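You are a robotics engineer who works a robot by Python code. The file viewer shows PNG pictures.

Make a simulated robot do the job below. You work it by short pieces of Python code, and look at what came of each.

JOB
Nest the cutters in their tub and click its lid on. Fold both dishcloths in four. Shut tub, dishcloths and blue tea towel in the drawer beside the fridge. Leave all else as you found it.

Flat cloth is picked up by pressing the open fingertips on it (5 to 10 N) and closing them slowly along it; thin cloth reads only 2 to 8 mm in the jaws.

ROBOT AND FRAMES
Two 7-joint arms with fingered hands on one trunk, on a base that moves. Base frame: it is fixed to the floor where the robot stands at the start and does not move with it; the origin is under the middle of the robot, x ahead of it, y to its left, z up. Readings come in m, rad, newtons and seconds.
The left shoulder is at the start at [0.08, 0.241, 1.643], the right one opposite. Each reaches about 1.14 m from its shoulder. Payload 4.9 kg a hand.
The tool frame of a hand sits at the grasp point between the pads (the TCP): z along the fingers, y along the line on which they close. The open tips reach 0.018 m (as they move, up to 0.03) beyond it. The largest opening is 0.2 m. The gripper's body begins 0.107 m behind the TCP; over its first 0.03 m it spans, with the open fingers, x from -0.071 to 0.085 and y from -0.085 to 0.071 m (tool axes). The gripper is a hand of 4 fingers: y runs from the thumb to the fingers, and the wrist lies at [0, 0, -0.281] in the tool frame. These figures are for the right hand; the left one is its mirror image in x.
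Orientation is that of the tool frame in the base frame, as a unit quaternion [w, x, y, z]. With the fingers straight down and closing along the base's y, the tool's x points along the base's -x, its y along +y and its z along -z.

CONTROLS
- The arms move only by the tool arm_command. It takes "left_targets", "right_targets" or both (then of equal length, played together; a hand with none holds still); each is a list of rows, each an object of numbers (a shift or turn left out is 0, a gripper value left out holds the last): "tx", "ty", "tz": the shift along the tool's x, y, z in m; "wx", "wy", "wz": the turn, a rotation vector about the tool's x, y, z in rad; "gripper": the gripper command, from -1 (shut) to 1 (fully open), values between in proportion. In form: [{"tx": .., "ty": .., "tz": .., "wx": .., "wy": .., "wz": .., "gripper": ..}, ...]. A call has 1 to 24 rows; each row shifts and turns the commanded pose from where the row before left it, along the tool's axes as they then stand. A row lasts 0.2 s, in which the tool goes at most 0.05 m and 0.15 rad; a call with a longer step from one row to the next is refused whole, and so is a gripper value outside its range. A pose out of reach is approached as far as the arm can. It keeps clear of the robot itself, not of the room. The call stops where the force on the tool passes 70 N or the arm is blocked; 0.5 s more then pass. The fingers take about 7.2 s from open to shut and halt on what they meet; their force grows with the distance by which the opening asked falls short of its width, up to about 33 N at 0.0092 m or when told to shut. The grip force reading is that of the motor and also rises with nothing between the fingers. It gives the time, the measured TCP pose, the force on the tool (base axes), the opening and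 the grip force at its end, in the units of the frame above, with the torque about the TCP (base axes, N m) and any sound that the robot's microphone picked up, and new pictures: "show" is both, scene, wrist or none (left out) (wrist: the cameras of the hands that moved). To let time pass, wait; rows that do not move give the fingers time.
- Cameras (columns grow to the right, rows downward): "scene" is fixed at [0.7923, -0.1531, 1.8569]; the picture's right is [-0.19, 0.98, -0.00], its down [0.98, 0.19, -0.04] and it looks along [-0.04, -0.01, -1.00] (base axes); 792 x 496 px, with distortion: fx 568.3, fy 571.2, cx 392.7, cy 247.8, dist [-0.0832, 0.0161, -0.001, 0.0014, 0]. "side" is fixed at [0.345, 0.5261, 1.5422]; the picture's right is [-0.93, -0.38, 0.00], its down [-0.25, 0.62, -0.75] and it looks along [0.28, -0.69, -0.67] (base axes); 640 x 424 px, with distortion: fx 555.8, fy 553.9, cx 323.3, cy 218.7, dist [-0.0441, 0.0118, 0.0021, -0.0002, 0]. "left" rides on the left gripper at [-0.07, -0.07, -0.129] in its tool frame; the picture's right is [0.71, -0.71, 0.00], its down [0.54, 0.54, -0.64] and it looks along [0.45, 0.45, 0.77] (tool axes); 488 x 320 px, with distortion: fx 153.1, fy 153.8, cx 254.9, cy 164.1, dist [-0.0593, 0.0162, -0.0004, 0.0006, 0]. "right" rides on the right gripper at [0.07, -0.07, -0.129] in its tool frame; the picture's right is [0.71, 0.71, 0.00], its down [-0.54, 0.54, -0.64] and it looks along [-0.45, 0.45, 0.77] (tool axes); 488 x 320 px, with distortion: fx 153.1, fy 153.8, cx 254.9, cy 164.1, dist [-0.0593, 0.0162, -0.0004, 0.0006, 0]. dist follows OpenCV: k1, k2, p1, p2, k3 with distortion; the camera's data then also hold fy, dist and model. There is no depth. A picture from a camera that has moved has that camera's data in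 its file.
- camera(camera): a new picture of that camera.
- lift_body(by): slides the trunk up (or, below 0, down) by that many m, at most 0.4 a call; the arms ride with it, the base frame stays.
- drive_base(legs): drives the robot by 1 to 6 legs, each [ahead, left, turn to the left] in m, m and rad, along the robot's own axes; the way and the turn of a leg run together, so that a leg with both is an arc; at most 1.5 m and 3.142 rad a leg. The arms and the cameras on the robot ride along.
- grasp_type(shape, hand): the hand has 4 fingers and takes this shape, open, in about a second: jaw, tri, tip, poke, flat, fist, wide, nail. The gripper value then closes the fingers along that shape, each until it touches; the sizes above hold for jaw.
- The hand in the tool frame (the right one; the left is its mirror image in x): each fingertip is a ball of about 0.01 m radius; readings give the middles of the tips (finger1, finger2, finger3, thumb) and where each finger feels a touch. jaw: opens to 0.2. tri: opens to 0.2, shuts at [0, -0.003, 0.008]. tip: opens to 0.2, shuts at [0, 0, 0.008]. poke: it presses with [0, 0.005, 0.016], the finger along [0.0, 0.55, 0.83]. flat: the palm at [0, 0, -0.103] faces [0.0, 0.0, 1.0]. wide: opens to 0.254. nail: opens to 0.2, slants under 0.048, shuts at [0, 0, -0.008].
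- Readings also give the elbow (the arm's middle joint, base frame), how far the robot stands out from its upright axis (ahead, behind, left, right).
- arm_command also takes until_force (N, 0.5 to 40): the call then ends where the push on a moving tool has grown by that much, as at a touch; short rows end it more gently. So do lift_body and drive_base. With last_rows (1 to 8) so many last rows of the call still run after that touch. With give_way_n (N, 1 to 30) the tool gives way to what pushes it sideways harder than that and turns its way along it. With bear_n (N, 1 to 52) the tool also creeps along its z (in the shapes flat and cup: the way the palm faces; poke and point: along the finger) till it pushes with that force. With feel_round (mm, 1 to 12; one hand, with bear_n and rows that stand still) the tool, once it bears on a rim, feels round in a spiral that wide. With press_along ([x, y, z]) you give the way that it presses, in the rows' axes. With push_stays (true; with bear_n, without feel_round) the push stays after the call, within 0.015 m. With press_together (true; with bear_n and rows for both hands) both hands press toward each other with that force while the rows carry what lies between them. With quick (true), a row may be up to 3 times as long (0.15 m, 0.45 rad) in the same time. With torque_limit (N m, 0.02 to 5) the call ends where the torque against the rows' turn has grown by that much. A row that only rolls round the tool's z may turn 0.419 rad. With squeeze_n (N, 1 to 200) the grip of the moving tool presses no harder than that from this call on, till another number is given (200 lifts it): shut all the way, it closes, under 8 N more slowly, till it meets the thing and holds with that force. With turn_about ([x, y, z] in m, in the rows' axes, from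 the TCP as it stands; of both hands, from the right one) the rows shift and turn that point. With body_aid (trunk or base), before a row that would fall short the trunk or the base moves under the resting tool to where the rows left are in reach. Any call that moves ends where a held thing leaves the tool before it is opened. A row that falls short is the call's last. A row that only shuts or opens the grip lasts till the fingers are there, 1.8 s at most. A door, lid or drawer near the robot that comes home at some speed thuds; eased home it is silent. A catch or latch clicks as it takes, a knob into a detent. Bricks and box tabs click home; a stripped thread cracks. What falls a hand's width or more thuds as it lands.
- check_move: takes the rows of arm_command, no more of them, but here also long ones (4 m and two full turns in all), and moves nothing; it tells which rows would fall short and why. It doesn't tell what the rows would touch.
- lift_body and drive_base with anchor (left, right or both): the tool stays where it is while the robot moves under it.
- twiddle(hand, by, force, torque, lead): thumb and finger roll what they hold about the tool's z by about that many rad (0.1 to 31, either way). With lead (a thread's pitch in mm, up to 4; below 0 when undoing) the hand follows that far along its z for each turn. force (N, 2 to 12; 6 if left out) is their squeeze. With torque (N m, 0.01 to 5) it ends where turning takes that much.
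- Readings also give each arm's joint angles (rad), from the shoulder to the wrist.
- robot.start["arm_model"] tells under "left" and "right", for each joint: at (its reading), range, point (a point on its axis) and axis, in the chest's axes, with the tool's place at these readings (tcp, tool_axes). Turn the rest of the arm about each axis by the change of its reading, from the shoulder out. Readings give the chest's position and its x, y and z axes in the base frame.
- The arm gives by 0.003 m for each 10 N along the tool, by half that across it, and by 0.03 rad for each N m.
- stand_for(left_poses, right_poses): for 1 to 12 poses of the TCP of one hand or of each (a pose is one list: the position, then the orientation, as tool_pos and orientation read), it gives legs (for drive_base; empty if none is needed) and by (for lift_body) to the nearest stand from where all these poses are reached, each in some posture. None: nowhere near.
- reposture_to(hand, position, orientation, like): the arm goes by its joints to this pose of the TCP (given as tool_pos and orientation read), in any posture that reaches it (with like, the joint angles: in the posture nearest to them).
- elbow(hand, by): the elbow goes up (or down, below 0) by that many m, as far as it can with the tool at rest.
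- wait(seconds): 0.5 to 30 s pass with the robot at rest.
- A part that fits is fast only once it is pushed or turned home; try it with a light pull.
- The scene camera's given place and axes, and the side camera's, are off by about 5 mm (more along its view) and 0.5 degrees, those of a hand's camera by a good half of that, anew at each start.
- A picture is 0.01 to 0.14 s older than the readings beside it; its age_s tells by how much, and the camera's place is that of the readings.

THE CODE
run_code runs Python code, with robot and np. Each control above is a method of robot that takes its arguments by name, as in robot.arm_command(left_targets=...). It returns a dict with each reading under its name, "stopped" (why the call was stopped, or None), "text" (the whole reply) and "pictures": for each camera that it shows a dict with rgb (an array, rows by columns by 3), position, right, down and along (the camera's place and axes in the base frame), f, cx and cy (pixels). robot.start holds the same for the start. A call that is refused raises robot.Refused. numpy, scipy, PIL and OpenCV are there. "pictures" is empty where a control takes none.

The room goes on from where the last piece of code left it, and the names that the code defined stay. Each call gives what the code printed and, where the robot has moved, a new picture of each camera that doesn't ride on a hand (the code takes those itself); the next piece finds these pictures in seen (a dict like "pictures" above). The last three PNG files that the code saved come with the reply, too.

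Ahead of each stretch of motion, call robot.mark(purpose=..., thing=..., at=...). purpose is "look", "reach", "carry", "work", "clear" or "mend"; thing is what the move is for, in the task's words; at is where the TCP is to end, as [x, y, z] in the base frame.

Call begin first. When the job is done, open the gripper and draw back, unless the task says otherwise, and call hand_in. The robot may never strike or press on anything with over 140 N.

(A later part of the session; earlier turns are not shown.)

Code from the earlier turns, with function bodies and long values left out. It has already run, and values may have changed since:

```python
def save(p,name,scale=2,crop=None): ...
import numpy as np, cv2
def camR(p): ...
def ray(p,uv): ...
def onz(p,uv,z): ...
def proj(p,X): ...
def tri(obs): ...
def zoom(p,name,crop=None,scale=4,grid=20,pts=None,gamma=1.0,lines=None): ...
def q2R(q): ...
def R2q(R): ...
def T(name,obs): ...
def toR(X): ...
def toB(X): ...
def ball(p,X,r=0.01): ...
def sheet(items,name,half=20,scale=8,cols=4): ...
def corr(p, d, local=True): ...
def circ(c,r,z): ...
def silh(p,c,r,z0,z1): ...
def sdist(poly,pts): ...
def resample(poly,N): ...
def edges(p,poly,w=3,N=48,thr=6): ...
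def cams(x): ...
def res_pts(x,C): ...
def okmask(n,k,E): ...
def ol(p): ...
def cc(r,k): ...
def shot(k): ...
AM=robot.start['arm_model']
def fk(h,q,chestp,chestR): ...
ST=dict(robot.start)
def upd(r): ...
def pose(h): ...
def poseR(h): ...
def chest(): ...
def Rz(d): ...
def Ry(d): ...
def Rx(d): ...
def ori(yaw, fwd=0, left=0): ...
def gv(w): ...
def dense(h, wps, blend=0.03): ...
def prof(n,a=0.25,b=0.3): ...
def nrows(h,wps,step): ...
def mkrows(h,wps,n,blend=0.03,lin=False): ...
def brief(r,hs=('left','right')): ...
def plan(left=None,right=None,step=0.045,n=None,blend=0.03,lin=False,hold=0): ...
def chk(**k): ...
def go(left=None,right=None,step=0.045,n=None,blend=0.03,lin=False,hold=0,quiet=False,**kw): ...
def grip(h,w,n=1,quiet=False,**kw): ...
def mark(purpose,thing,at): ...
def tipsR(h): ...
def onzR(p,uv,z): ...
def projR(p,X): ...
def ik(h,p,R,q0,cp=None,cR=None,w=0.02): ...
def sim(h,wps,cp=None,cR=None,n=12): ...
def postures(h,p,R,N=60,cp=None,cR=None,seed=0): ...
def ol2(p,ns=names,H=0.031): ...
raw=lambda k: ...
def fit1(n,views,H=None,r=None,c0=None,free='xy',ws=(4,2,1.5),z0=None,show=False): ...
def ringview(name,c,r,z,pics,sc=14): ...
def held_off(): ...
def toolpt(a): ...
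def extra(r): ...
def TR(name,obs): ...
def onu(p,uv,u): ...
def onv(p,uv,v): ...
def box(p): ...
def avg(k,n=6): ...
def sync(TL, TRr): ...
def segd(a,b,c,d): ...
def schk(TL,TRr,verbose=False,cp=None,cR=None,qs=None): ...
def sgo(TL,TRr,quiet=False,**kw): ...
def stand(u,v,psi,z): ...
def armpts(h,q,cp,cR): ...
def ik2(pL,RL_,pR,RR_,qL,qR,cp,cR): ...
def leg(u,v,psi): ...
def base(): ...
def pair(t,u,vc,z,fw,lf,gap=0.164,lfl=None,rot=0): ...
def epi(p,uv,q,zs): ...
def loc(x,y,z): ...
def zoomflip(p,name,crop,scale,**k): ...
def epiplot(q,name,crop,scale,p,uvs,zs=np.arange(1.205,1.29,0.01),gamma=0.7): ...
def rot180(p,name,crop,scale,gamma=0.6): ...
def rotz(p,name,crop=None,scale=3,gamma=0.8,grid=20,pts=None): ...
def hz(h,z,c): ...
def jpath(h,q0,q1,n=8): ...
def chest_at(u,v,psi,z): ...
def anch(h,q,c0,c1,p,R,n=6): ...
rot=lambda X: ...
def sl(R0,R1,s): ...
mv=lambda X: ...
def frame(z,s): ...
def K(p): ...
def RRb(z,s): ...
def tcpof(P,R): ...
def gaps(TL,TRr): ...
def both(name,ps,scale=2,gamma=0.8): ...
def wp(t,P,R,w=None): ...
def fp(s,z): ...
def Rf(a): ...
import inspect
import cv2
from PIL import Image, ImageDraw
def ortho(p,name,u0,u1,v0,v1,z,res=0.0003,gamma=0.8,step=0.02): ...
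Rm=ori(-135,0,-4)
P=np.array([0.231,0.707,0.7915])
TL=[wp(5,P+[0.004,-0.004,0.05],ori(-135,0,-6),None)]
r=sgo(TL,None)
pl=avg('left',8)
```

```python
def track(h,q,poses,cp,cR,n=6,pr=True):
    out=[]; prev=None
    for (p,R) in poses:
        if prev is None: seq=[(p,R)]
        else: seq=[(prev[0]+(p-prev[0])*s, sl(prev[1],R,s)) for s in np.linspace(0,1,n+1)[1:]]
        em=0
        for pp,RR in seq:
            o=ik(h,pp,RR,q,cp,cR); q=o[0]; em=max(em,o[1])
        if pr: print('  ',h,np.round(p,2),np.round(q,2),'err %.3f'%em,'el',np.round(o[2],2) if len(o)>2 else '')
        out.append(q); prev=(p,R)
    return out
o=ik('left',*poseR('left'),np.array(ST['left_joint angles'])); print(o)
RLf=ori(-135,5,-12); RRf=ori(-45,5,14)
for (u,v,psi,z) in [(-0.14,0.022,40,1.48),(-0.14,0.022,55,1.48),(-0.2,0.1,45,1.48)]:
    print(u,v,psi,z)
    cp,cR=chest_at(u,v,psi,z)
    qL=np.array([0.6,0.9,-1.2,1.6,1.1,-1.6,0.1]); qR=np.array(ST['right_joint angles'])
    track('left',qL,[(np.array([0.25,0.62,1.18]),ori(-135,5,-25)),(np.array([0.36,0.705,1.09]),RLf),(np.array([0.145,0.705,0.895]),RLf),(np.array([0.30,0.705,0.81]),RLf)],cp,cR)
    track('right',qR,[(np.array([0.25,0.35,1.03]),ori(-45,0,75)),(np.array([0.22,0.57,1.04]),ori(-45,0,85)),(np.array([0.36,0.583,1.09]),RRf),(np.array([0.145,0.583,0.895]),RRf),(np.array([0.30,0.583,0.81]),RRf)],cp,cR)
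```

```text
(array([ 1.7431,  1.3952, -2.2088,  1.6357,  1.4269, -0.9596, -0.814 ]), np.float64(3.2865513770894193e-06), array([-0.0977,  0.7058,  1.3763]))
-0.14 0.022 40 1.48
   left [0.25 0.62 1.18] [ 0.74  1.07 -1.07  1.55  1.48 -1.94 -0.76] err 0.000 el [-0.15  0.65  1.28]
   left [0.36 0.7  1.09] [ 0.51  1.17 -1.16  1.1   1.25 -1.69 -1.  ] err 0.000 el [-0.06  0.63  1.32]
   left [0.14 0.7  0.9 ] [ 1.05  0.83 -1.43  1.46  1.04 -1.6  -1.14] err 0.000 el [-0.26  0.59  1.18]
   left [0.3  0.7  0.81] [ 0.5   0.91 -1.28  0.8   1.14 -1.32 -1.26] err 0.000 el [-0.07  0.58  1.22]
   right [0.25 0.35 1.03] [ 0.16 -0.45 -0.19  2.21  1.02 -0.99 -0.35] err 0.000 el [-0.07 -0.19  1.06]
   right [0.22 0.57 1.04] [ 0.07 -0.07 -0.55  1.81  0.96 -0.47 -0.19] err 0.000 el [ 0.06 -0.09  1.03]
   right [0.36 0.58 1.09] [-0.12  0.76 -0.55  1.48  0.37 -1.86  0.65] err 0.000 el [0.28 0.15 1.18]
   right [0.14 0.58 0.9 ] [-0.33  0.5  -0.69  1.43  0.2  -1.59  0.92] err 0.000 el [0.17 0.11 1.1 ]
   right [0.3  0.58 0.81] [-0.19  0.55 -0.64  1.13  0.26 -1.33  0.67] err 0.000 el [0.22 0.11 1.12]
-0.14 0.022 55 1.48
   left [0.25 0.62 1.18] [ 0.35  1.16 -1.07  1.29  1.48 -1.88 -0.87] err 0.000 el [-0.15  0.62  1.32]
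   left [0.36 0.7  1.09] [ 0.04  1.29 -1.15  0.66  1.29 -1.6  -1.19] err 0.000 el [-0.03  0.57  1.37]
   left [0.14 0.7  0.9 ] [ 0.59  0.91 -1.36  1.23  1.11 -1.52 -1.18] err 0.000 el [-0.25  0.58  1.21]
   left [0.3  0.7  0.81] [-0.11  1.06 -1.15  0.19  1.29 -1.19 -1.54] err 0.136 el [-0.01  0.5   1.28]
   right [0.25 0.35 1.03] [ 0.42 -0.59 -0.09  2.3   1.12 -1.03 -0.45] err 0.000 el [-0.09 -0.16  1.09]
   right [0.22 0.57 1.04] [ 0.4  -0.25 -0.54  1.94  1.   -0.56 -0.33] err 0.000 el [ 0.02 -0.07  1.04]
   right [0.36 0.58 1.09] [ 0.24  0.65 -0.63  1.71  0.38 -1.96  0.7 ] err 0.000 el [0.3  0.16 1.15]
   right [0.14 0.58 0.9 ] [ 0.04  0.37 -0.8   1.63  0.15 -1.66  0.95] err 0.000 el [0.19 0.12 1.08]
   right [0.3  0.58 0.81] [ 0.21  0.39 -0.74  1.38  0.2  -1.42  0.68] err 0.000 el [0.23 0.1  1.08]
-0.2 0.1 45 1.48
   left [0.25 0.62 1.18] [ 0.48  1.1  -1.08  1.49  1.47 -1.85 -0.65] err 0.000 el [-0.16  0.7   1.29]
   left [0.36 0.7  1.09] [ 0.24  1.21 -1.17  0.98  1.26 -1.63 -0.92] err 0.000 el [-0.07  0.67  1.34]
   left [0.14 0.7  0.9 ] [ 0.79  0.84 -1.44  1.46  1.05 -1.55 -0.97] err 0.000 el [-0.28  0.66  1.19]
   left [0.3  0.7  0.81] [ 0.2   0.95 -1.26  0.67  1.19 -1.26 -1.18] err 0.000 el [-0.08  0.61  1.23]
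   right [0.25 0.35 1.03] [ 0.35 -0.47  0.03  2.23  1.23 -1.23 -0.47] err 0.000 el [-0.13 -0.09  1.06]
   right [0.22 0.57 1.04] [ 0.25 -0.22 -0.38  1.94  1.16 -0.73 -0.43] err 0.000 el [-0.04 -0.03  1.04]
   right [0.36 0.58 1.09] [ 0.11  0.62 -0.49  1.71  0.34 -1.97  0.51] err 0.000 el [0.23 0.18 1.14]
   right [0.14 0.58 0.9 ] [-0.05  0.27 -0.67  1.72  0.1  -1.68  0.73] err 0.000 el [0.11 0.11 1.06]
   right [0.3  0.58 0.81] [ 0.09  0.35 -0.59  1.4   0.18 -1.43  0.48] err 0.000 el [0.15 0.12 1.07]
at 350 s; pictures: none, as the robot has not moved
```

```python
RLh=ori(-135,5,-25)
TL=[(5,np.array([0.245,0.675,0.96]),ori(-135,0,-11),None),(10,np.array([0.255,0.635,1.09]),ori(-135,3,-19),None),(15,np.array([0.26,0.62,1.18]),RLh,None)]
TRr=[(5,np.array([0.55,-0.20,1.02]),Rz(-14)@ori(-45,0,52),0.045),(10,np.array([0.43,-0.13,1.045]),Rz(-26)@ori(-45,0,63),0.06),(15,np.array([0.345,-0.065,1.05]),Rz(-36)@ori(-45,0,72),0.075)]
schk(TL,TRr,True)
```

```text
left 15 max step 0.03 0.033
right 15 max step 0.03 0.062
min hand gap 0.764
['every row is in reach']
1  [0.24 0.7  0.86] [ 1.7  1.4 -2.2  1.6  1.4 -1.  -0.8] 0.00 el [-0.1   0.71  1.38] | [ 0.63 -0.24  0.99] [ 0.1  0.6  0.4  1.2  0.5 -2.  -0.9] 0.00 el [ 0.24 -0.25  1.15] | 0.98
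2  [0.24 0.7  0.88] [ 1.8  1.4 -2.2  1.7  1.5 -1.  -0.8] 0.00 el [-0.1   0.71  1.39] | [ 0.62 -0.23  0.99] [ 0.   0.6  0.5  1.3  0.6 -2.  -0.9] 0.00 el [ 0.22 -0.24  1.13] | 0.98
3  [0.24 0.69 0.9 ] [ 1.8  1.5 -2.2  1.7  1.5 -1.  -0.8] 0.00 el [-0.11  0.71  1.41] | [ 0.6  -0.22  1.  ] [ 0.   0.5  0.5  1.4  0.6 -2.  -0.8] 0.00 el [ 0.2  -0.23  1.12] | 0.97
4  [0.24 0.68 0.93] [ 1.8  1.5 -2.1  1.8  1.6 -1.1 -0.8] 0.00 el [-0.11  0.71  1.42] | [ 0.57 -0.21  1.01] [-0.   0.5  0.5  1.5  0.7 -2.  -0.7] 0.00 el [ 0.17 -0.23  1.1 ] | 0.97
5  [0.24 0.68 0.96] [ 1.8  1.5 -2.1  1.8  1.6 -1.1 -0.8] 0.00 el [-0.12  0.71  1.44] | [ 0.55 -0.2   1.02] [-0.   0.4  0.5  1.6  0.8 -2.  -0.6] 0.00 el [ 0.14 -0.23  1.08] | 0.97
6  [0.25 0.67 0.99] [ 1.8  1.5 -2.1  1.8  1.6 -1.1 -0.8] 0.00 el [-0.12  0.71  1.45] | [ 0.53 -0.19  1.03] [-0.1  0.3  0.5  1.7  0.9 -2.  -0.6] 0.00 el [ 0.11 -0.22  1.07] | 0.97
7  [0.25 0.66 1.01] [ 1.8  1.6 -2.   1.9  1.7 -1.1 -0.8] 0.00 el [-0.13  0.71  1.46] | [ 0.5  -0.17  1.03] [-0.1  0.2  0.6  1.8  0.9 -1.9 -0.5] 0.00 el [ 0.08 -0.22  1.05] | 0.98
8  [0.25 0.65 1.04] [ 1.8  1.6 -2.   1.9  1.8 -1.1 -0.8] 0.00 el [-0.14  0.71  1.47] | [ 0.48 -0.16  1.04] [-0.1  0.1  0.6  1.9  1.  -1.9 -0.4] 0.00 el [ 0.04 -0.22  1.04] | 1.00
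9  [0.25 0.64 1.07] [ 1.9  1.6 -1.9  1.9  1.8 -1.2 -0.8] 0.00 el [-0.14  0.71  1.48] | [ 0.45 -0.14  1.04] [-0.2  0.   0.5  2.   1.1 -1.8 -0.4] 0.00 el [-0.01 -0.23  1.04] | 1.02
10  [0.26 0.64 1.09] [ 1.9  1.6 -1.9  1.9  1.9 -1.2 -0.9] 0.00 el [-0.15  0.71  1.49] | [ 0.43 -0.13  1.04] [-0.2 -0.1  0.5  2.1  1.1 -1.7 -0.3] 0.00 el [-0.05 -0.23  1.03] | 1.03
11  [0.26 0.63 1.11] [ 1.9  1.7 -1.9  1.9  1.9 -1.2 -0.9] 0.00 el [-0.15  0.71  1.52] | [ 0.41 -0.11  1.05] [-0.2 -0.2  0.5  2.1  1.2 -1.5 -0.3] 0.00 el [-0.09 -0.24  1.03] | 1.05
12  [0.26 0.63 1.14] [ 1.9  1.7 -1.9  1.9  2.  -1.2 -0.9] 0.00 el [-0.15  0.71  1.54] | [ 0.39 -0.1   1.05] [-0.2 -0.3  0.4  2.2  1.2 -1.4 -0.3] 0.00 el [-0.14 -0.24  1.04] | 1.06
13  [0.26 0.62 1.16] [ 1.9  1.8 -1.9  1.9  2.1 -1.1 -1. ] 0.00 el [-0.15  0.7   1.57] | [ 0.37 -0.08  1.05] [-0.2 -0.4  0.3  2.3  1.2 -1.3 -0.3] 0.00 el [-0.18 -0.25  1.05] | 1.07
14  [0.26 0.62 1.17] [ 1.9  1.8 -1.9  1.9  2.2 -1.1 -1. ] 0.00 el [-0.15  0.7   1.58] | [ 0.35 -0.07  1.05] [-0.2 -0.4  0.3  2.3  1.2 -1.2 -0.3] 0.00 el [-0.21 -0.25  1.06] | 1.06
15  [0.26 0.62 1.18] [ 1.9  1.8 -1.9  1.9  2.2 -1.1 -1. ] 0.00 el [-0.15  0.7   1.59] | [ 0.34 -0.06  1.05] [-0.1 -0.5  0.3  2.3  1.2 -1.2 -0.3] 0.00 el [-0.22 -0.25  1.06] | 1.06
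at 350 s; pictures: scene, side
```

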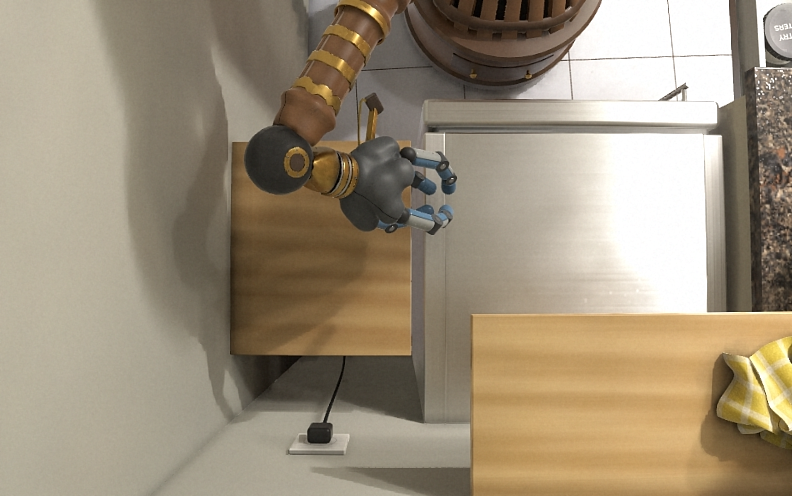

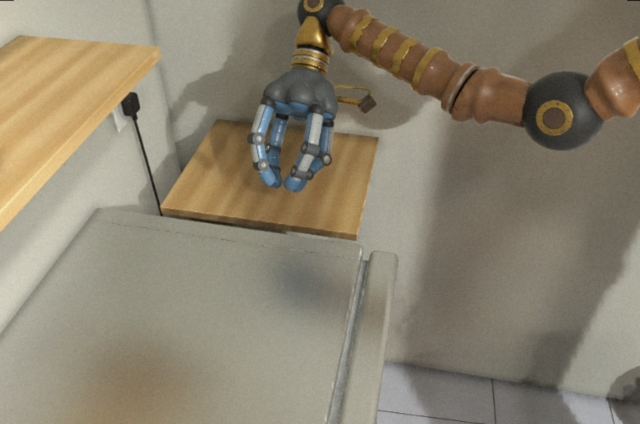

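```python
mark('mend','green dishcloth',[0.248,0.668,0.97])
TL=[(6,np.array([0.242,0.688,0.91]),ori(-135,0,-9),None),(12,np.array([0.248,0.668,0.97]),ori(-135,0,-12),None)]
TRr=[(4,np.array([0.55,-0.20,1.02]),Rz(-14)@ori(-45,0,52),0.045),(8,np.array([0.44,-0.135,1.045]),Rz(-26)@ori(-45,0,63),0.06),(12,np.array([0.36,-0.075,1.05]),Rz(-36)@ori(-45,0,72),0.07)]
schk(TL,TRr,False)
r=sgo(TL,TRr)
print(ST['stands out'])
r=robot.drive_base(legs=[leg(-0.14,0.022,36)],anchor='left'); upd(r); brief(r); extra(r)
print(base(),ST['left_joint angles'],ST['right_joint angles'])
pl=avg('left',4); pr=avg('right',4)
both('w.png',[pl,pr],2)
```

```text
left 12 max step 0.014 0.012
right 12 max step 0.034 0.077
min hand gap 0.798
['every row is in reach']
t=353.6 stopped: None {}
  left pos [0.248  0.6685 0.9698] F [ 1.4 -0.6 -0.4] w 0.0 gf 22.0 elb [-0.12   0.708  1.44 ] {}
  right pos [ 0.3599 -0.0759  1.0481] F [-0.  -0.7  2.7] w 0.0707 gf 0.1 elb [-0.206 -0.266  1.059] {}
[0.56, 0.3, 0.78, 0.38]
t=359.6 stopped: None {}
  left pos [0.2493 0.6676 0.9701] F [ 0.7 -0.6 -2. ] w 0.0 gf 22.2 elb [-0.14   0.7    1.394] {}
  right pos [0.3235 0.2368 1.0483] F [ 0.6 -0.4  1.9] w 0.0707 gf 0.0 elb [-0.023 -0.252  1.06 ] {}
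['time_s: 359.6']
(array([-0.1392,  0.0214]), np.float64(35.92445375470262), 1.4804) [0.864, 1.407, -1.909, 1.478, 1.656, -1.223, -0.822] [-0.232, -0.442, 0.351, 2.276, 1.218, -1.14, -0.297]
at 360 s; pictures: scene, side, w.png
```

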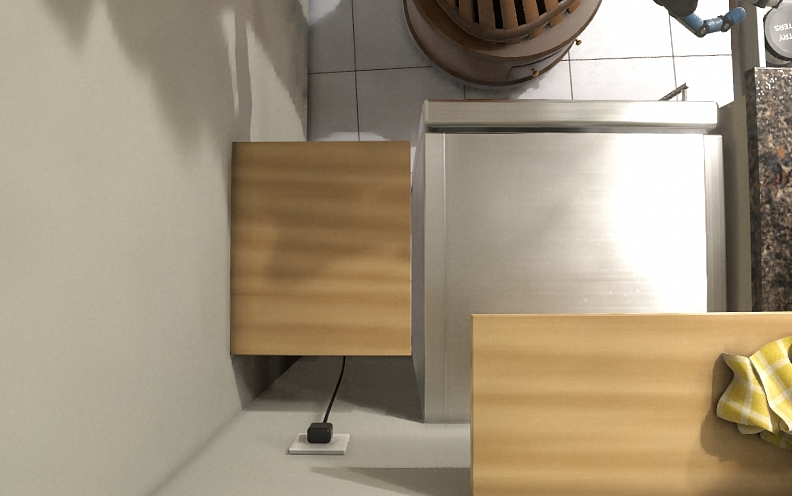

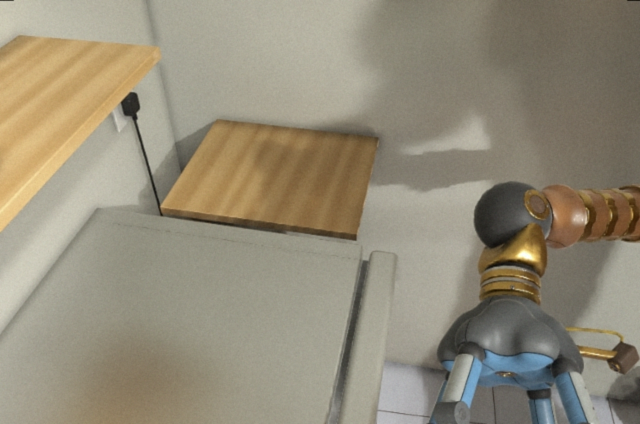

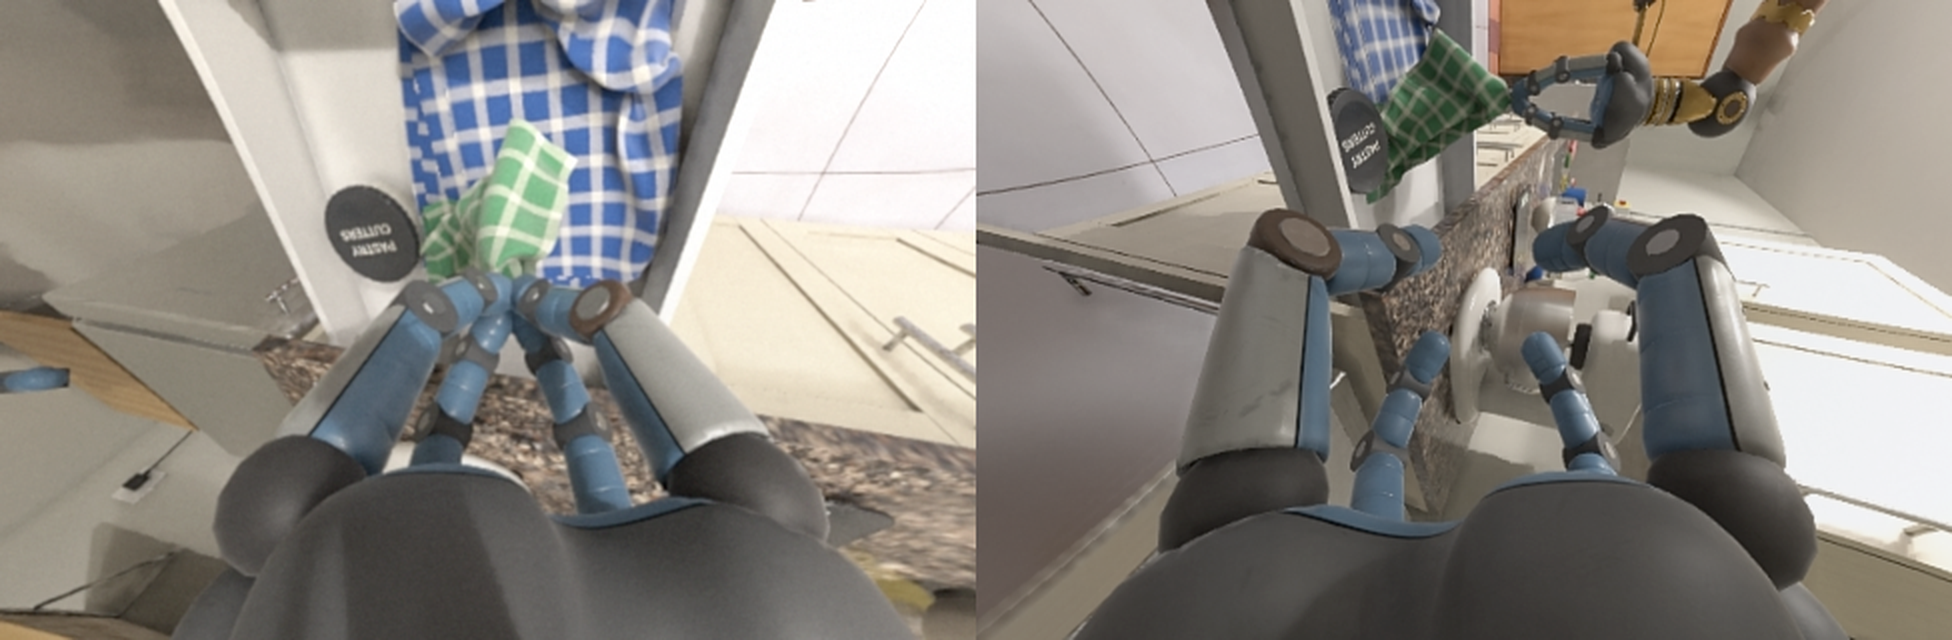

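```python
mark('mend','green dishcloth',[0.26,0.62,1.17])
RLh=Rz(20)@ori(-135,5,-20)
TL=[(6,np.array([0.262,0.64,1.07]),Rz(8)@ori(-135,3,-16),None),(12,np.array([0.265,0.62,1.17]),RLh,None)]
TRr=[(6,np.array([0.25,0.30,1.045]),Rz(-10)@ori(-45,0,77),0.075),(12,np.array([0.17,0.40,1.04]),Rz(-20)@ori(-45,0,82),0.08)]
schk(TL,TRr,True)
```

```text
left 12 max step 0.023 0.048
right 12 max step 0.028 0.043
min hand gap 0.344
['every row is in reach']
1  [0.25 0.67 0.98] [ 0.9  1.4 -1.9  1.5  1.7 -1.2 -0.8] 0.00 el [-0.14  0.7   1.39] | [0.32 0.24 1.05] [-0.2 -0.4  0.3  2.3  1.2 -1.1 -0.3] 0.00 el [-0.03 -0.25  1.06] | 0.77
2  [0.25 0.66 0.99] [ 0.9  1.4 -1.9  1.5  1.7 -1.2 -0.8] 0.00 el [-0.14  0.7   1.4 ] | [0.31 0.25 1.05] [-0.2 -0.5  0.3  2.3  1.2 -1.1 -0.3] 0.00 el [-0.04 -0.26  1.06] | 0.76
3  [0.26 0.66 1.01] [ 0.9  1.4 -1.9  1.5  1.7 -1.2 -0.8] 0.00 el [-0.15  0.71  1.41] | [0.3  0.26 1.05] [-0.2 -0.5  0.2  2.3  1.2 -1.  -0.3] 0.00 el [-0.05 -0.26  1.07] | 0.75
4  [0.26 0.65 1.03] [ 0.9  1.5 -1.8  1.6  1.7 -1.2 -0.7] 0.00 el [-0.15  0.71  1.42] | [0.28 0.27 1.05] [-0.2 -0.5  0.1  2.3  1.1 -0.9 -0.3] 0.00 el [-0.06 -0.27  1.08] | 0.74
5  [0.26 0.64 1.05] [ 0.9  1.5 -1.8  1.6  1.7 -1.2 -0.7] 0.00 el [-0.16  0.71  1.43] | [0.26 0.29 1.05] [-0.2 -0.6  0.1  2.3  1.  -0.8 -0.2] 0.00 el [-0.07 -0.27  1.08] | 0.73
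6  [0.26 0.64 1.07] [ 0.9  1.5 -1.8  1.6  1.7 -1.2 -0.6] 0.00 el [-0.17  0.71  1.43] | [0.25 0.3  1.04] [-0.2 -0.6 -0.   2.3  1.  -0.7 -0.2] 0.00 el [-0.08 -0.27  1.08] | 0.72
7  [0.26 0.64 1.09] [ 0.9  1.5 -1.8  1.7  1.8 -1.2 -0.6] 0.00 el [-0.17  0.71  1.44] | [0.24 0.32 1.04] [-0.2 -0.6 -0.1  2.3  0.9 -0.6 -0.2] 0.00 el [-0.09 -0.27  1.09] | 0.71
8  [0.26 0.63 1.11] [ 1.   1.5 -1.8  1.7  1.8 -1.2 -0.5] 0.00 el [-0.18  0.72  1.45] | [0.22 0.34 1.04] [-0.1 -0.6 -0.2  2.3  0.8 -0.5 -0.2] 0.00 el [-0.1  -0.26  1.09] | 0.70
9  [0.26 0.63 1.13] [ 1.   1.5 -1.7  1.7  1.8 -1.2 -0.5] 0.00 el [-0.19  0.72  1.46] | [0.2  0.36 1.04] [-0.  -0.6 -0.4  2.2  0.7 -0.4 -0.1] 0.00 el [-0.12 -0.24  1.09] | 0.69
10  [0.26 0.62 1.15] [ 1.   1.6 -1.7  1.7  1.8 -1.2 -0.4] 0.00 el [-0.2   0.72  1.47] | [0.19 0.38 1.04] [ 0.  -0.6 -0.5  2.2  0.6 -0.4 -0.1] 0.00 el [-0.13 -0.23  1.09] | 0.68
11  [0.26 0.62 1.16] [ 1.   1.6 -1.7  1.8  1.8 -1.2 -0.4] 0.00 el [-0.2   0.72  1.48] | [0.17 0.39 1.04] [ 0.1 -0.6 -0.6  2.2  0.6 -0.3 -0.1] 0.00 el [-0.14 -0.22  1.09] | 0.68
12  [0.26 0.62 1.17] [ 1.   1.6 -1.7  1.8  1.8 -1.2 -0.4] 0.00 el [-0.2   0.72  1.48] | [0.17 0.4  1.04] [ 0.1 -0.6 -0.6  2.2  0.6 -0.3 -0.1] 0.00 el [-0.15 -0.21  1.1 ] | 0.68
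at 360 s; pictures: scene, side
```

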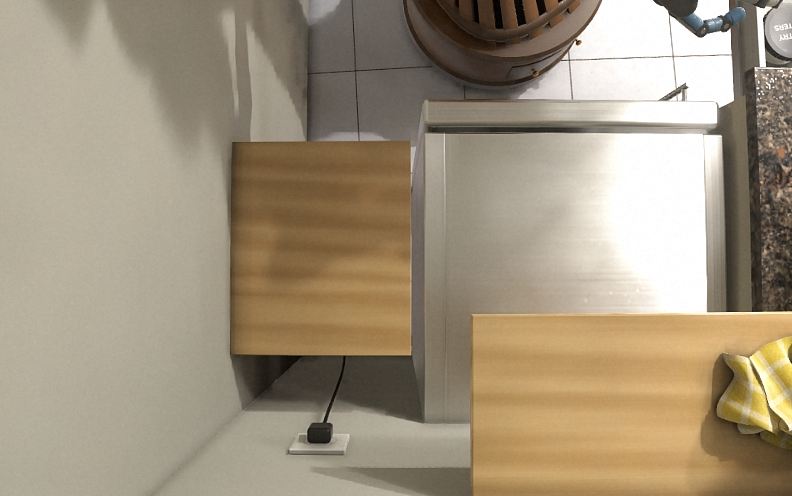

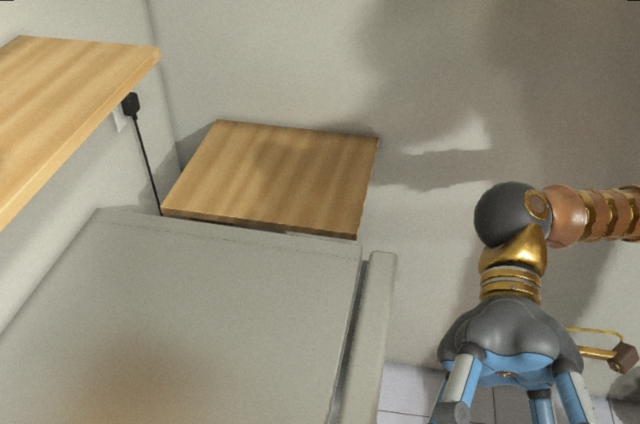

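```python
RLh=Rz(25)@ori(-135,8,-20)
TL=[(6,np.array([0.275,0.64,1.07]),Rz(10)@ori(-135,3,-16),None),(12,np.array([0.295,0.62,1.17]),RLh,None)]
TRr=[(6,np.array([0.28,0.31,1.045]),Rz(-8)@ori(-45,0,77),0.075),(12,np.array([0.23,0.42,1.04]),Rz(-15)@ori(-45,0,82),0.08)]
schk(TL,TRr,False)
r=sgo(TL,TRr)
import time; time.sleep(1.0)
pl=avg('left',6); pr=avg('right',6)
pr1=pr; pl1=pl
zoom(pl,'l.png',(170,20,350,180),6,grid=10,gamma=0.9)
zoom(pr,'r.png',(120,0,400,180),5,grid=20,gamma=0.7)
```

```text
left 12 max step 0.023 0.062
right 12 max step 0.027 0.036
min hand gap 0.318
['every row is in reach']
t=363.0 stopped: None {}
  left pos [0.2948 0.6198 1.17  ] F [-0.2 -0.5  0. ] w 0.0 gf 22.6 elb [-0.193  0.715  1.476] {}
  right pos [0.2289 0.4203 1.0399] F [-0.5 -1.4  3.2] w 0.08 gf 0.1 elb [-0.054 -0.209  1.058] {}
at 366 s; pictures: scene, side, l.png, r.png
```

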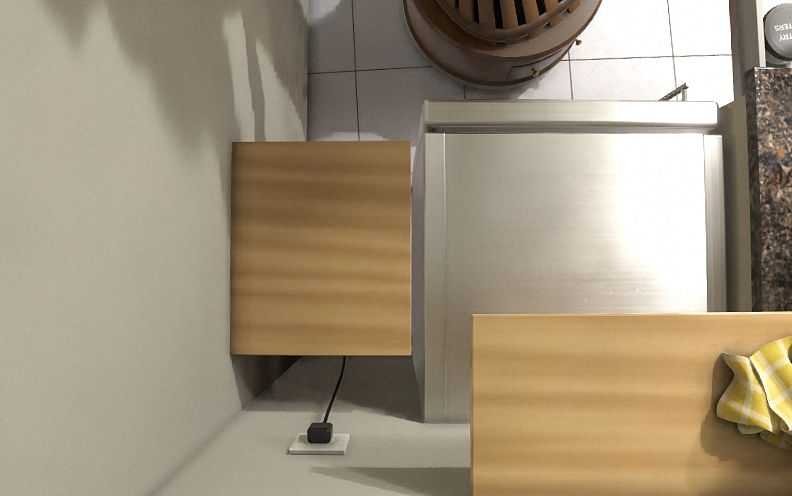

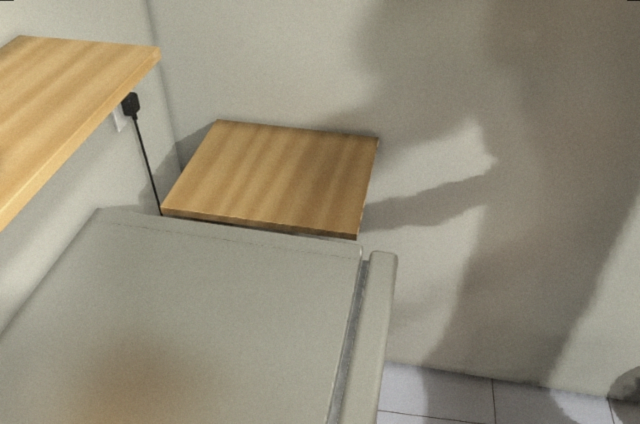

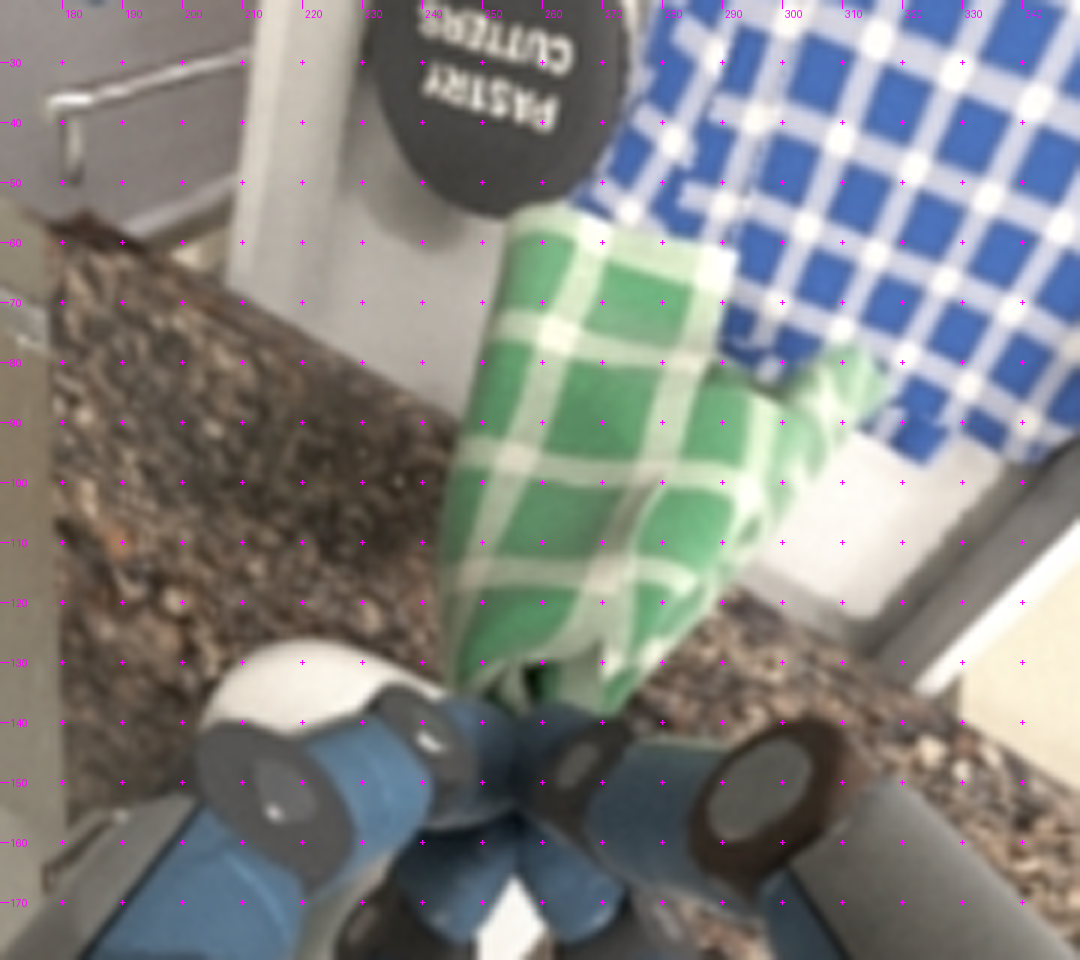

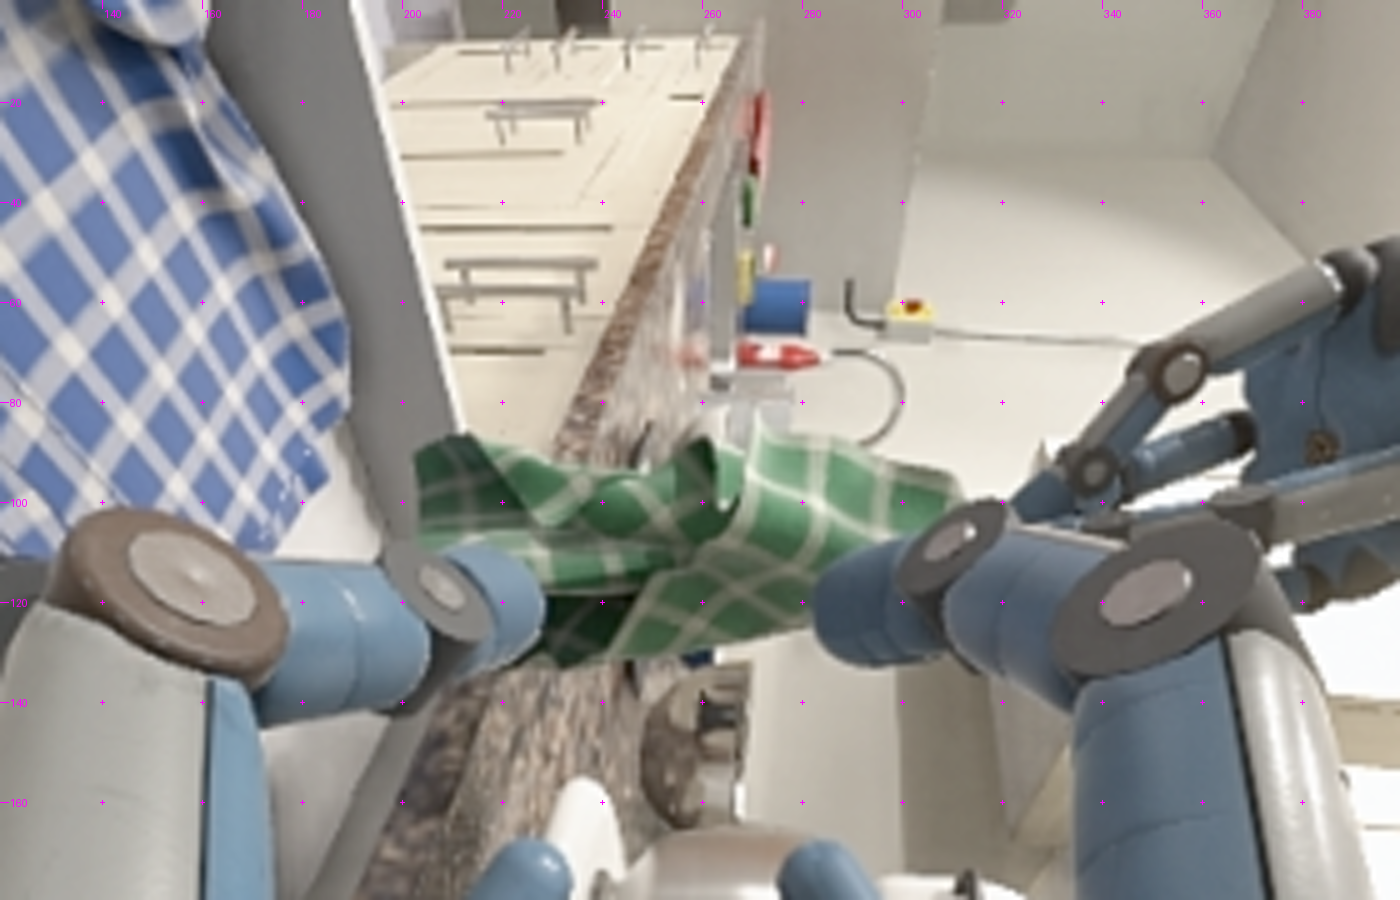

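```python
def rot90(p,name,crop,scale,gamma=0.7,k=1,grid=10,pts=None):
    x0,y0,x1,y1=crop
    im=np.asarray(p['rgb']).astype(np.float32)[y0:y1,x0:x1]
    im=cv2.resize(im,None,fx=scale,fy=scale,interpolation=cv2.INTER_CUBIC)
    im=(np.clip(im/255,0,1)**gamma*255).astype(np.uint8)
    H,W=im.shape[:2]
    def m(x,y):
        a,b=(x-x0+0.5)*scale,(y-y0+0.5)*scale
        if k==1: return b,W-a
        if k==3: return H-b,a
        if k==2: return W-a,H-b
        return a,b
    I=Image.fromarray(np.ascontiguousarray(np.rot90(im,k))); D=ImageDraw.Draw(I)
    xs=range(int(np.ceil(x0/grid))*grid,x1,grid); ys=range(int(np.ceil(y0/grid))*grid,y1,grid)
    for x in xs:
        for y in ys:
            a,b=m(x,y); D.line([a-2,b,a+2,b],fill=(255,0,255)); D.line([a,b-2,a,b+2],fill=(255,0,255))
    for x in xs:
        a,b=m(x,y0+1); D.text((min(max(a-8,0),I.size[0]-30),min(max(b-5,0),I.size[1]-12)),'x%d'%x,fill=(255,0,255))
    for y in ys:
        a,b=m(x1-2,y); D.text((min(max(a-8,0),I.size[0]-30),min(max(b-5,0),I.size[1]-12)),'y%d'%y,fill=(255,0,255))
    if pts is not None:
        for q in pts:
            a,b=m(*q); D.ellipse([a-4,b-4,a+4,b+4],outline=(255,0,0))
    I.save(name)
pr=avg('right',12)
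rot90(pr,'r.png',(195,70,335,145),9,gamma=0.55)
A_=TR('A',[(pl1,(292,62)),(pr,(271,83))])
TR('A1',[(pl1,(285,80)),(pr,(284,89))])
TR('A2',[(pl1,(268,58)),(pr,(268,98))])
print(tipsR('left').mean(0))
```

```text
A [0.2411 0.6022 1.0437] [array([-0.8,  0.7]), array([-0.1, -0.8])]
A1 [0.2544 0.6062 1.0686] [array([-0.3,  0.2]), array([-0. , -0.2])]
A2 [0.2523 0.5709 1.0413] [array([-0.6,  0.5]), array([-0.2, -0.6])]
[0.2983 0.6172 1.1623]
at 366 s; pictures: r.png
```

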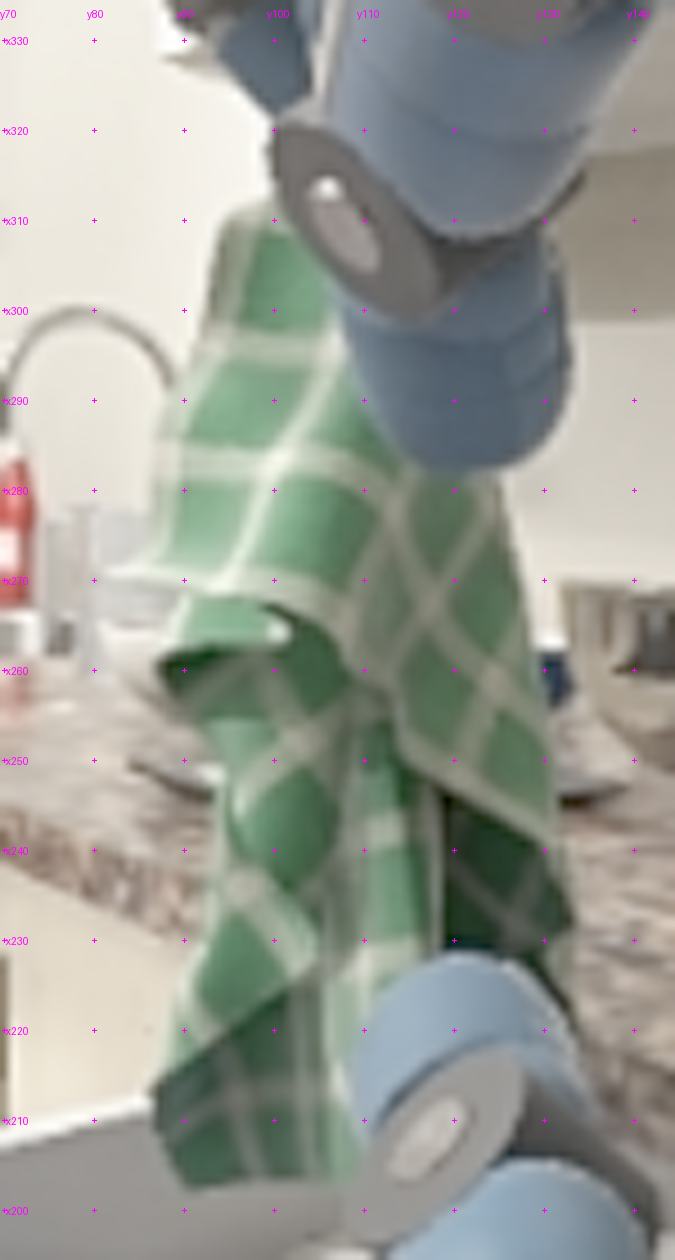

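```python
Mp=tipsR('left').mean(0)
print('A dist',np.linalg.norm(A_-Mp), 'cam',toR(pr['position']))
def along(p,uv,ds):
    o=np.array(p['position']); d=ray(p,uv); d=np.array(d[1] if isinstance(d,tuple) else d); d=d/np.linalg.norm(d)
    return [toR(o+d*s) for s in ds]
for nm,uv in (('B',(264.5,101.5)),('Bfold',(261,87)),('Aedge2',(260,109)),('Aedge3',(250,115))):
    print(nm)
    for X in along(pr,uv,np.arange(0.27,0.37,0.015)):
        print('  ',np.round(X,3),round(np.linalg.norm(X-Mp),3),np.round(projR(pl1,X),0))
TR('left wave',[(pl1,(294,86)),(pr,(250,94))])
TR('C?',[(pl1,(312,80)),(pr,(213,86))])
```

```text
A dist 0.13252339417613213 cam [0.1037 0.3238 1.0581]
B
   [[0.248 0.551 1.037]] 0.15 [[257.  47.]]
   [[0.256 0.564 1.036]] 0.143 [[263.  58.]]
   [[0.264 0.576 1.035]] 0.138 [[269.  68.]]
   [[0.272 0.589 1.034]] 0.134 [[274.  77.]]
   [[0.28  0.602 1.033]] 0.132 [[279.  86.]]
   [[0.288 0.614 1.032]] 0.131 [[284.  94.]]
   [[0.296 0.627 1.031]] 0.132 [[288. 102.]]
Bfold
   [[0.229 0.561 1.031]] 0.159 [[271.  34.]]
   [[0.236 0.575 1.029]] 0.153 [[277.  45.]]
   [[0.243 0.588 1.027]] 0.149 [[284.  55.]]
   [[0.25  0.601 1.026]] 0.146 [[289.  65.]]
   [[0.257 0.614 1.024]] 0.144 [[295.  74.]]
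   [[0.264 0.627 1.023]] 0.144 [[300.  83.]]
   [[0.271 0.64  1.021]] 0.146 [[305.  91.]]
Aedge2
   [[0.258 0.544 1.031]] 0.156 [[252.  51.]]
   [[0.266 0.556 1.029]] 0.15 [[257.  61.]]
   [[0.275 0.568 1.028]] 0.145 [[262.  70.]]
   [[0.283 0.581 1.026]] 0.142 [[267.  79.]]
   [[0.292 0.593 1.025]] 0.14 [[272.  88.]]
   [[0.3   0.605 1.023]] 0.14 [[276.  96.]]
   [[0.309 0.617 1.022]] 0.141 [[280. 103.]]
Aedge3
   [[0.265 0.536 1.015]] 0.172 [[249.  51.]]
   [[0.274 0.548 1.012]] 0.167 [[254.  60.]]
   [[0.283 0.56  1.01 ]] 0.164 [[259.  69.]]
   [[0.292 0.571 1.007]] 0.162 [[264.  77.]]
   [[0.301 0.583 1.005]] 0.161 [[268.  85.]]
   [[0.31  0.595 1.003]] 0.162 [[272.  92.]]
   [[0.319 0.607 1.   ]] 0.164 [[276.  99.]]
left wave [0.2799 0.6238 1.0002] [array([ 0.8, -0.6]), array([0.2, 0.8])]
C? [0.2839 0.6549 0.908 ] [array([ 1.6, -1.3]), array([0.5, 1.8])]
at 366 s; pictures: none, as the robot has not moved
```

```python
def dirv(az,el): 
    a,e=np.radians(az),np.radians(el); return np.array([np.cos(a)*np.cos(e),np.sin(a)*np.cos(e),np.sin(e)])
RLh2=Rz(52)@ori(-135,10,-22)
M2=np.array([0.315,0.625,1.255])
Xe=M2+Rz(27)@(np.array([0.26,0.594,1.057])-Mp)
def Rg(az,el): return Rz(az-90)@ori(-45,0,90+el)
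print(Xe, Rg(50,36)[:,2], dirv(50,36))
TL=[wp(6,(Mp+M2)/2,sl(RLh,RLh2,0.5)),wp(12,M2,RLh2)]
TRr=[wp(6,np.array([0.225,0.465,1.05]),Rg(63,15),0.06),wp(12,Xe-0.075*dirv(50,45),Rg(50,36),0.045)]
schk(TL,TRr,True)
```

```text
[0.2914 0.587  1.1497] [0.52   0.6197 0.5878] [0.52   0.6197 0.5878]
left 12 max step 0.011 0.051
right 12 max step 0.023 0.099
min hand gap 0.286
['every row is in reach']
1  [0.3  0.62 1.17] [ 1.   1.6 -1.7  1.8  1.8 -1.2 -0.3] 0.00 el [-0.19  0.72  1.47] | [0.23 0.42 1.04] [-0.1 -0.4 -0.4  2.1  0.7 -0.4 -0. ] 0.00 el [-0.05 -0.21  1.06] | 0.65
2  [0.3  0.62 1.18] [ 1.   1.6 -1.7  1.8  1.8 -1.2 -0.2] 0.00 el [-0.19  0.72  1.48] | [0.23 0.43 1.04] [-0.2 -0.4 -0.3  2.1  0.7 -0.3 -0. ] 0.00 el [-0.05 -0.21  1.06] | 0.66
3  [0.3  0.62 1.19] [ 1.   1.6 -1.7  1.8  1.8 -1.1 -0.2] 0.00 el [-0.2   0.72  1.49] | [0.22 0.43 1.04] [-0.3 -0.4 -0.3  2.   0.7 -0.1 -0.1] 0.00 el [-0.03 -0.22  1.05] | 0.67
4  [0.3  0.62 1.2 ] [ 1.   1.6 -1.7  1.8  1.8 -1.1 -0.1] 0.00 el [-0.2   0.72  1.49] | [0.22 0.44 1.04] [-0.4 -0.3 -0.2  1.9  0.7  0.1 -0. ] 0.00 el [-0.   -0.22  1.05] | 0.68
5  [0.3  0.62 1.21] [ 1.   1.6 -1.6  1.8  1.8 -1.1 -0. ] 0.00 el [-0.2   0.72  1.5 ] | [0.22 0.45 1.05] [-0.5 -0.3 -0.2  1.8  0.7  0.3  0. ] 0.00 el [ 0.01 -0.2   1.04] | 0.69
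6  [0.3  0.62 1.22] [ 1.   1.6 -1.6  1.8  1.7 -1.1  0. ] 0.00 el [-0.2   0.72  1.51] | [0.22 0.46 1.05] [-0.5 -0.3 -0.3  1.8  0.6  0.4  0.1] 0.00 el [ 0.02 -0.19  1.04] | 0.69
7  [0.3  0.62 1.23] [ 1.   1.7 -1.6  1.8  1.7 -1.1  0.1] 0.00 el [-0.21  0.72  1.51] | [0.22 0.47 1.05] [-0.5 -0.2 -0.3  1.7  0.6  0.5  0.1] 0.00 el [ 0.03 -0.17  1.04] | 0.69
8  [0.31 0.62 1.24] [ 1.   1.7 -1.6  1.9  1.7 -1.1  0.1] 0.00 el [-0.21  0.72  1.52] | [0.23 0.48 1.06] [-0.5 -0.1 -0.3  1.6  0.6  0.7  0. ] 0.00 el [ 0.04 -0.14  1.03] | 0.69
9  [0.31 0.63 1.25] [ 1.   1.7 -1.6  1.9  1.7 -1.1  0.2] 0.00 el [-0.21  0.72  1.53] | [0.24 0.5  1.07] [-0.5 -0.1 -0.3  1.5  0.6  0.8  0. ] 0.00 el [ 0.06 -0.1   1.03] | 0.68
10  [0.31 0.63 1.26] [ 1.   1.7 -1.6  1.9  1.7 -1.1  0.3] 0.00 el [-0.21  0.72  1.54] | [0.24 0.52 1.08] [-0.5  0.  -0.4  1.4  0.7  0.9  0. ] 0.00 el [ 0.07 -0.07  1.04] | 0.68
11  [0.31 0.63 1.26] [ 1.   1.7 -1.6  1.9  1.7 -1.1  0.3] 0.00 el [-0.21  0.72  1.54] | [0.25 0.53 1.09] [-0.5  0.1 -0.4  1.3  0.7  1.   0. ] 0.00 el [ 0.08 -0.04  1.04] | 0.67
12  [0.31 0.63 1.27] [ 1.   1.7 -1.6  1.9  1.7 -1.1  0.3] 0.00 el [-0.21  0.71  1.54] | [0.25 0.54 1.09] [-0.5  0.1 -0.4  1.3  0.7  1.   0. ] 0.00 el [ 0.09 -0.03  1.04] | 0.67
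at 366 s; pictures: scene, side
```

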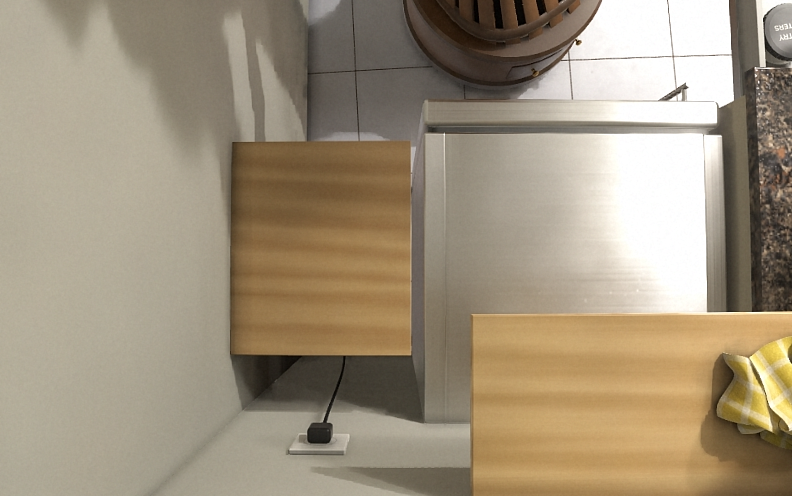

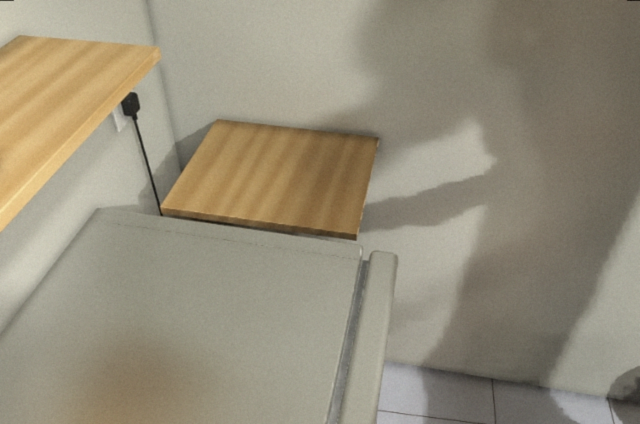

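```python
M2=np.array([0.325,0.545,1.275])
Xe=M2+Rz(27)@(np.array([0.26,0.594,1.057])-Mp)
TL=[wp(6,(Mp+M2)/2,sl(RLh,RLh2,0.5)),wp(12,M2,RLh2)]
TRr=[wp(6,np.array([0.23,0.425,1.06]),Rg(63,15),0.06),wp(12,Xe-0.085*dirv(50,42),Rg(50,36),0.045)]
schk(TL,TRr,False)
for it in TRr: print('wrist',it[1]-0.281*it[2][:,2])
r=sgo(TL,TRr)
time.sleep(1.0)
pl2=avg('left',8); pr2=avg('right',10)
zoom(pl2,'l.png',(190,20,340,170),6,grid=10,gamma=0.9)
rot90(pr2,'r.png',(170,60,345,200),6,gamma=0.6)
```

```text
left 12 max step 0.015 0.051
right 12 max step 0.016 0.099
min hand gap 0.294
['every row is in reach']
wrist [0.102  0.1737 0.9844]
wrist [0.109  0.2776 0.9411]
t=369.0 stopped: None {}
  left pos [0.3213 0.5459 1.2844] F [2.4 0.5 0.2] w 0.0 gf 22.5 elb [-0.183  0.704  1.574] {}
  right pos [0.2553 0.4513 1.1065] F [-1.6 -0.7  1.9] w 0.0445 gf 0.0 elb [ 0.059 -0.127  1.033] {}
at 370 s; pictures: scene, side, l.png, r.png
```

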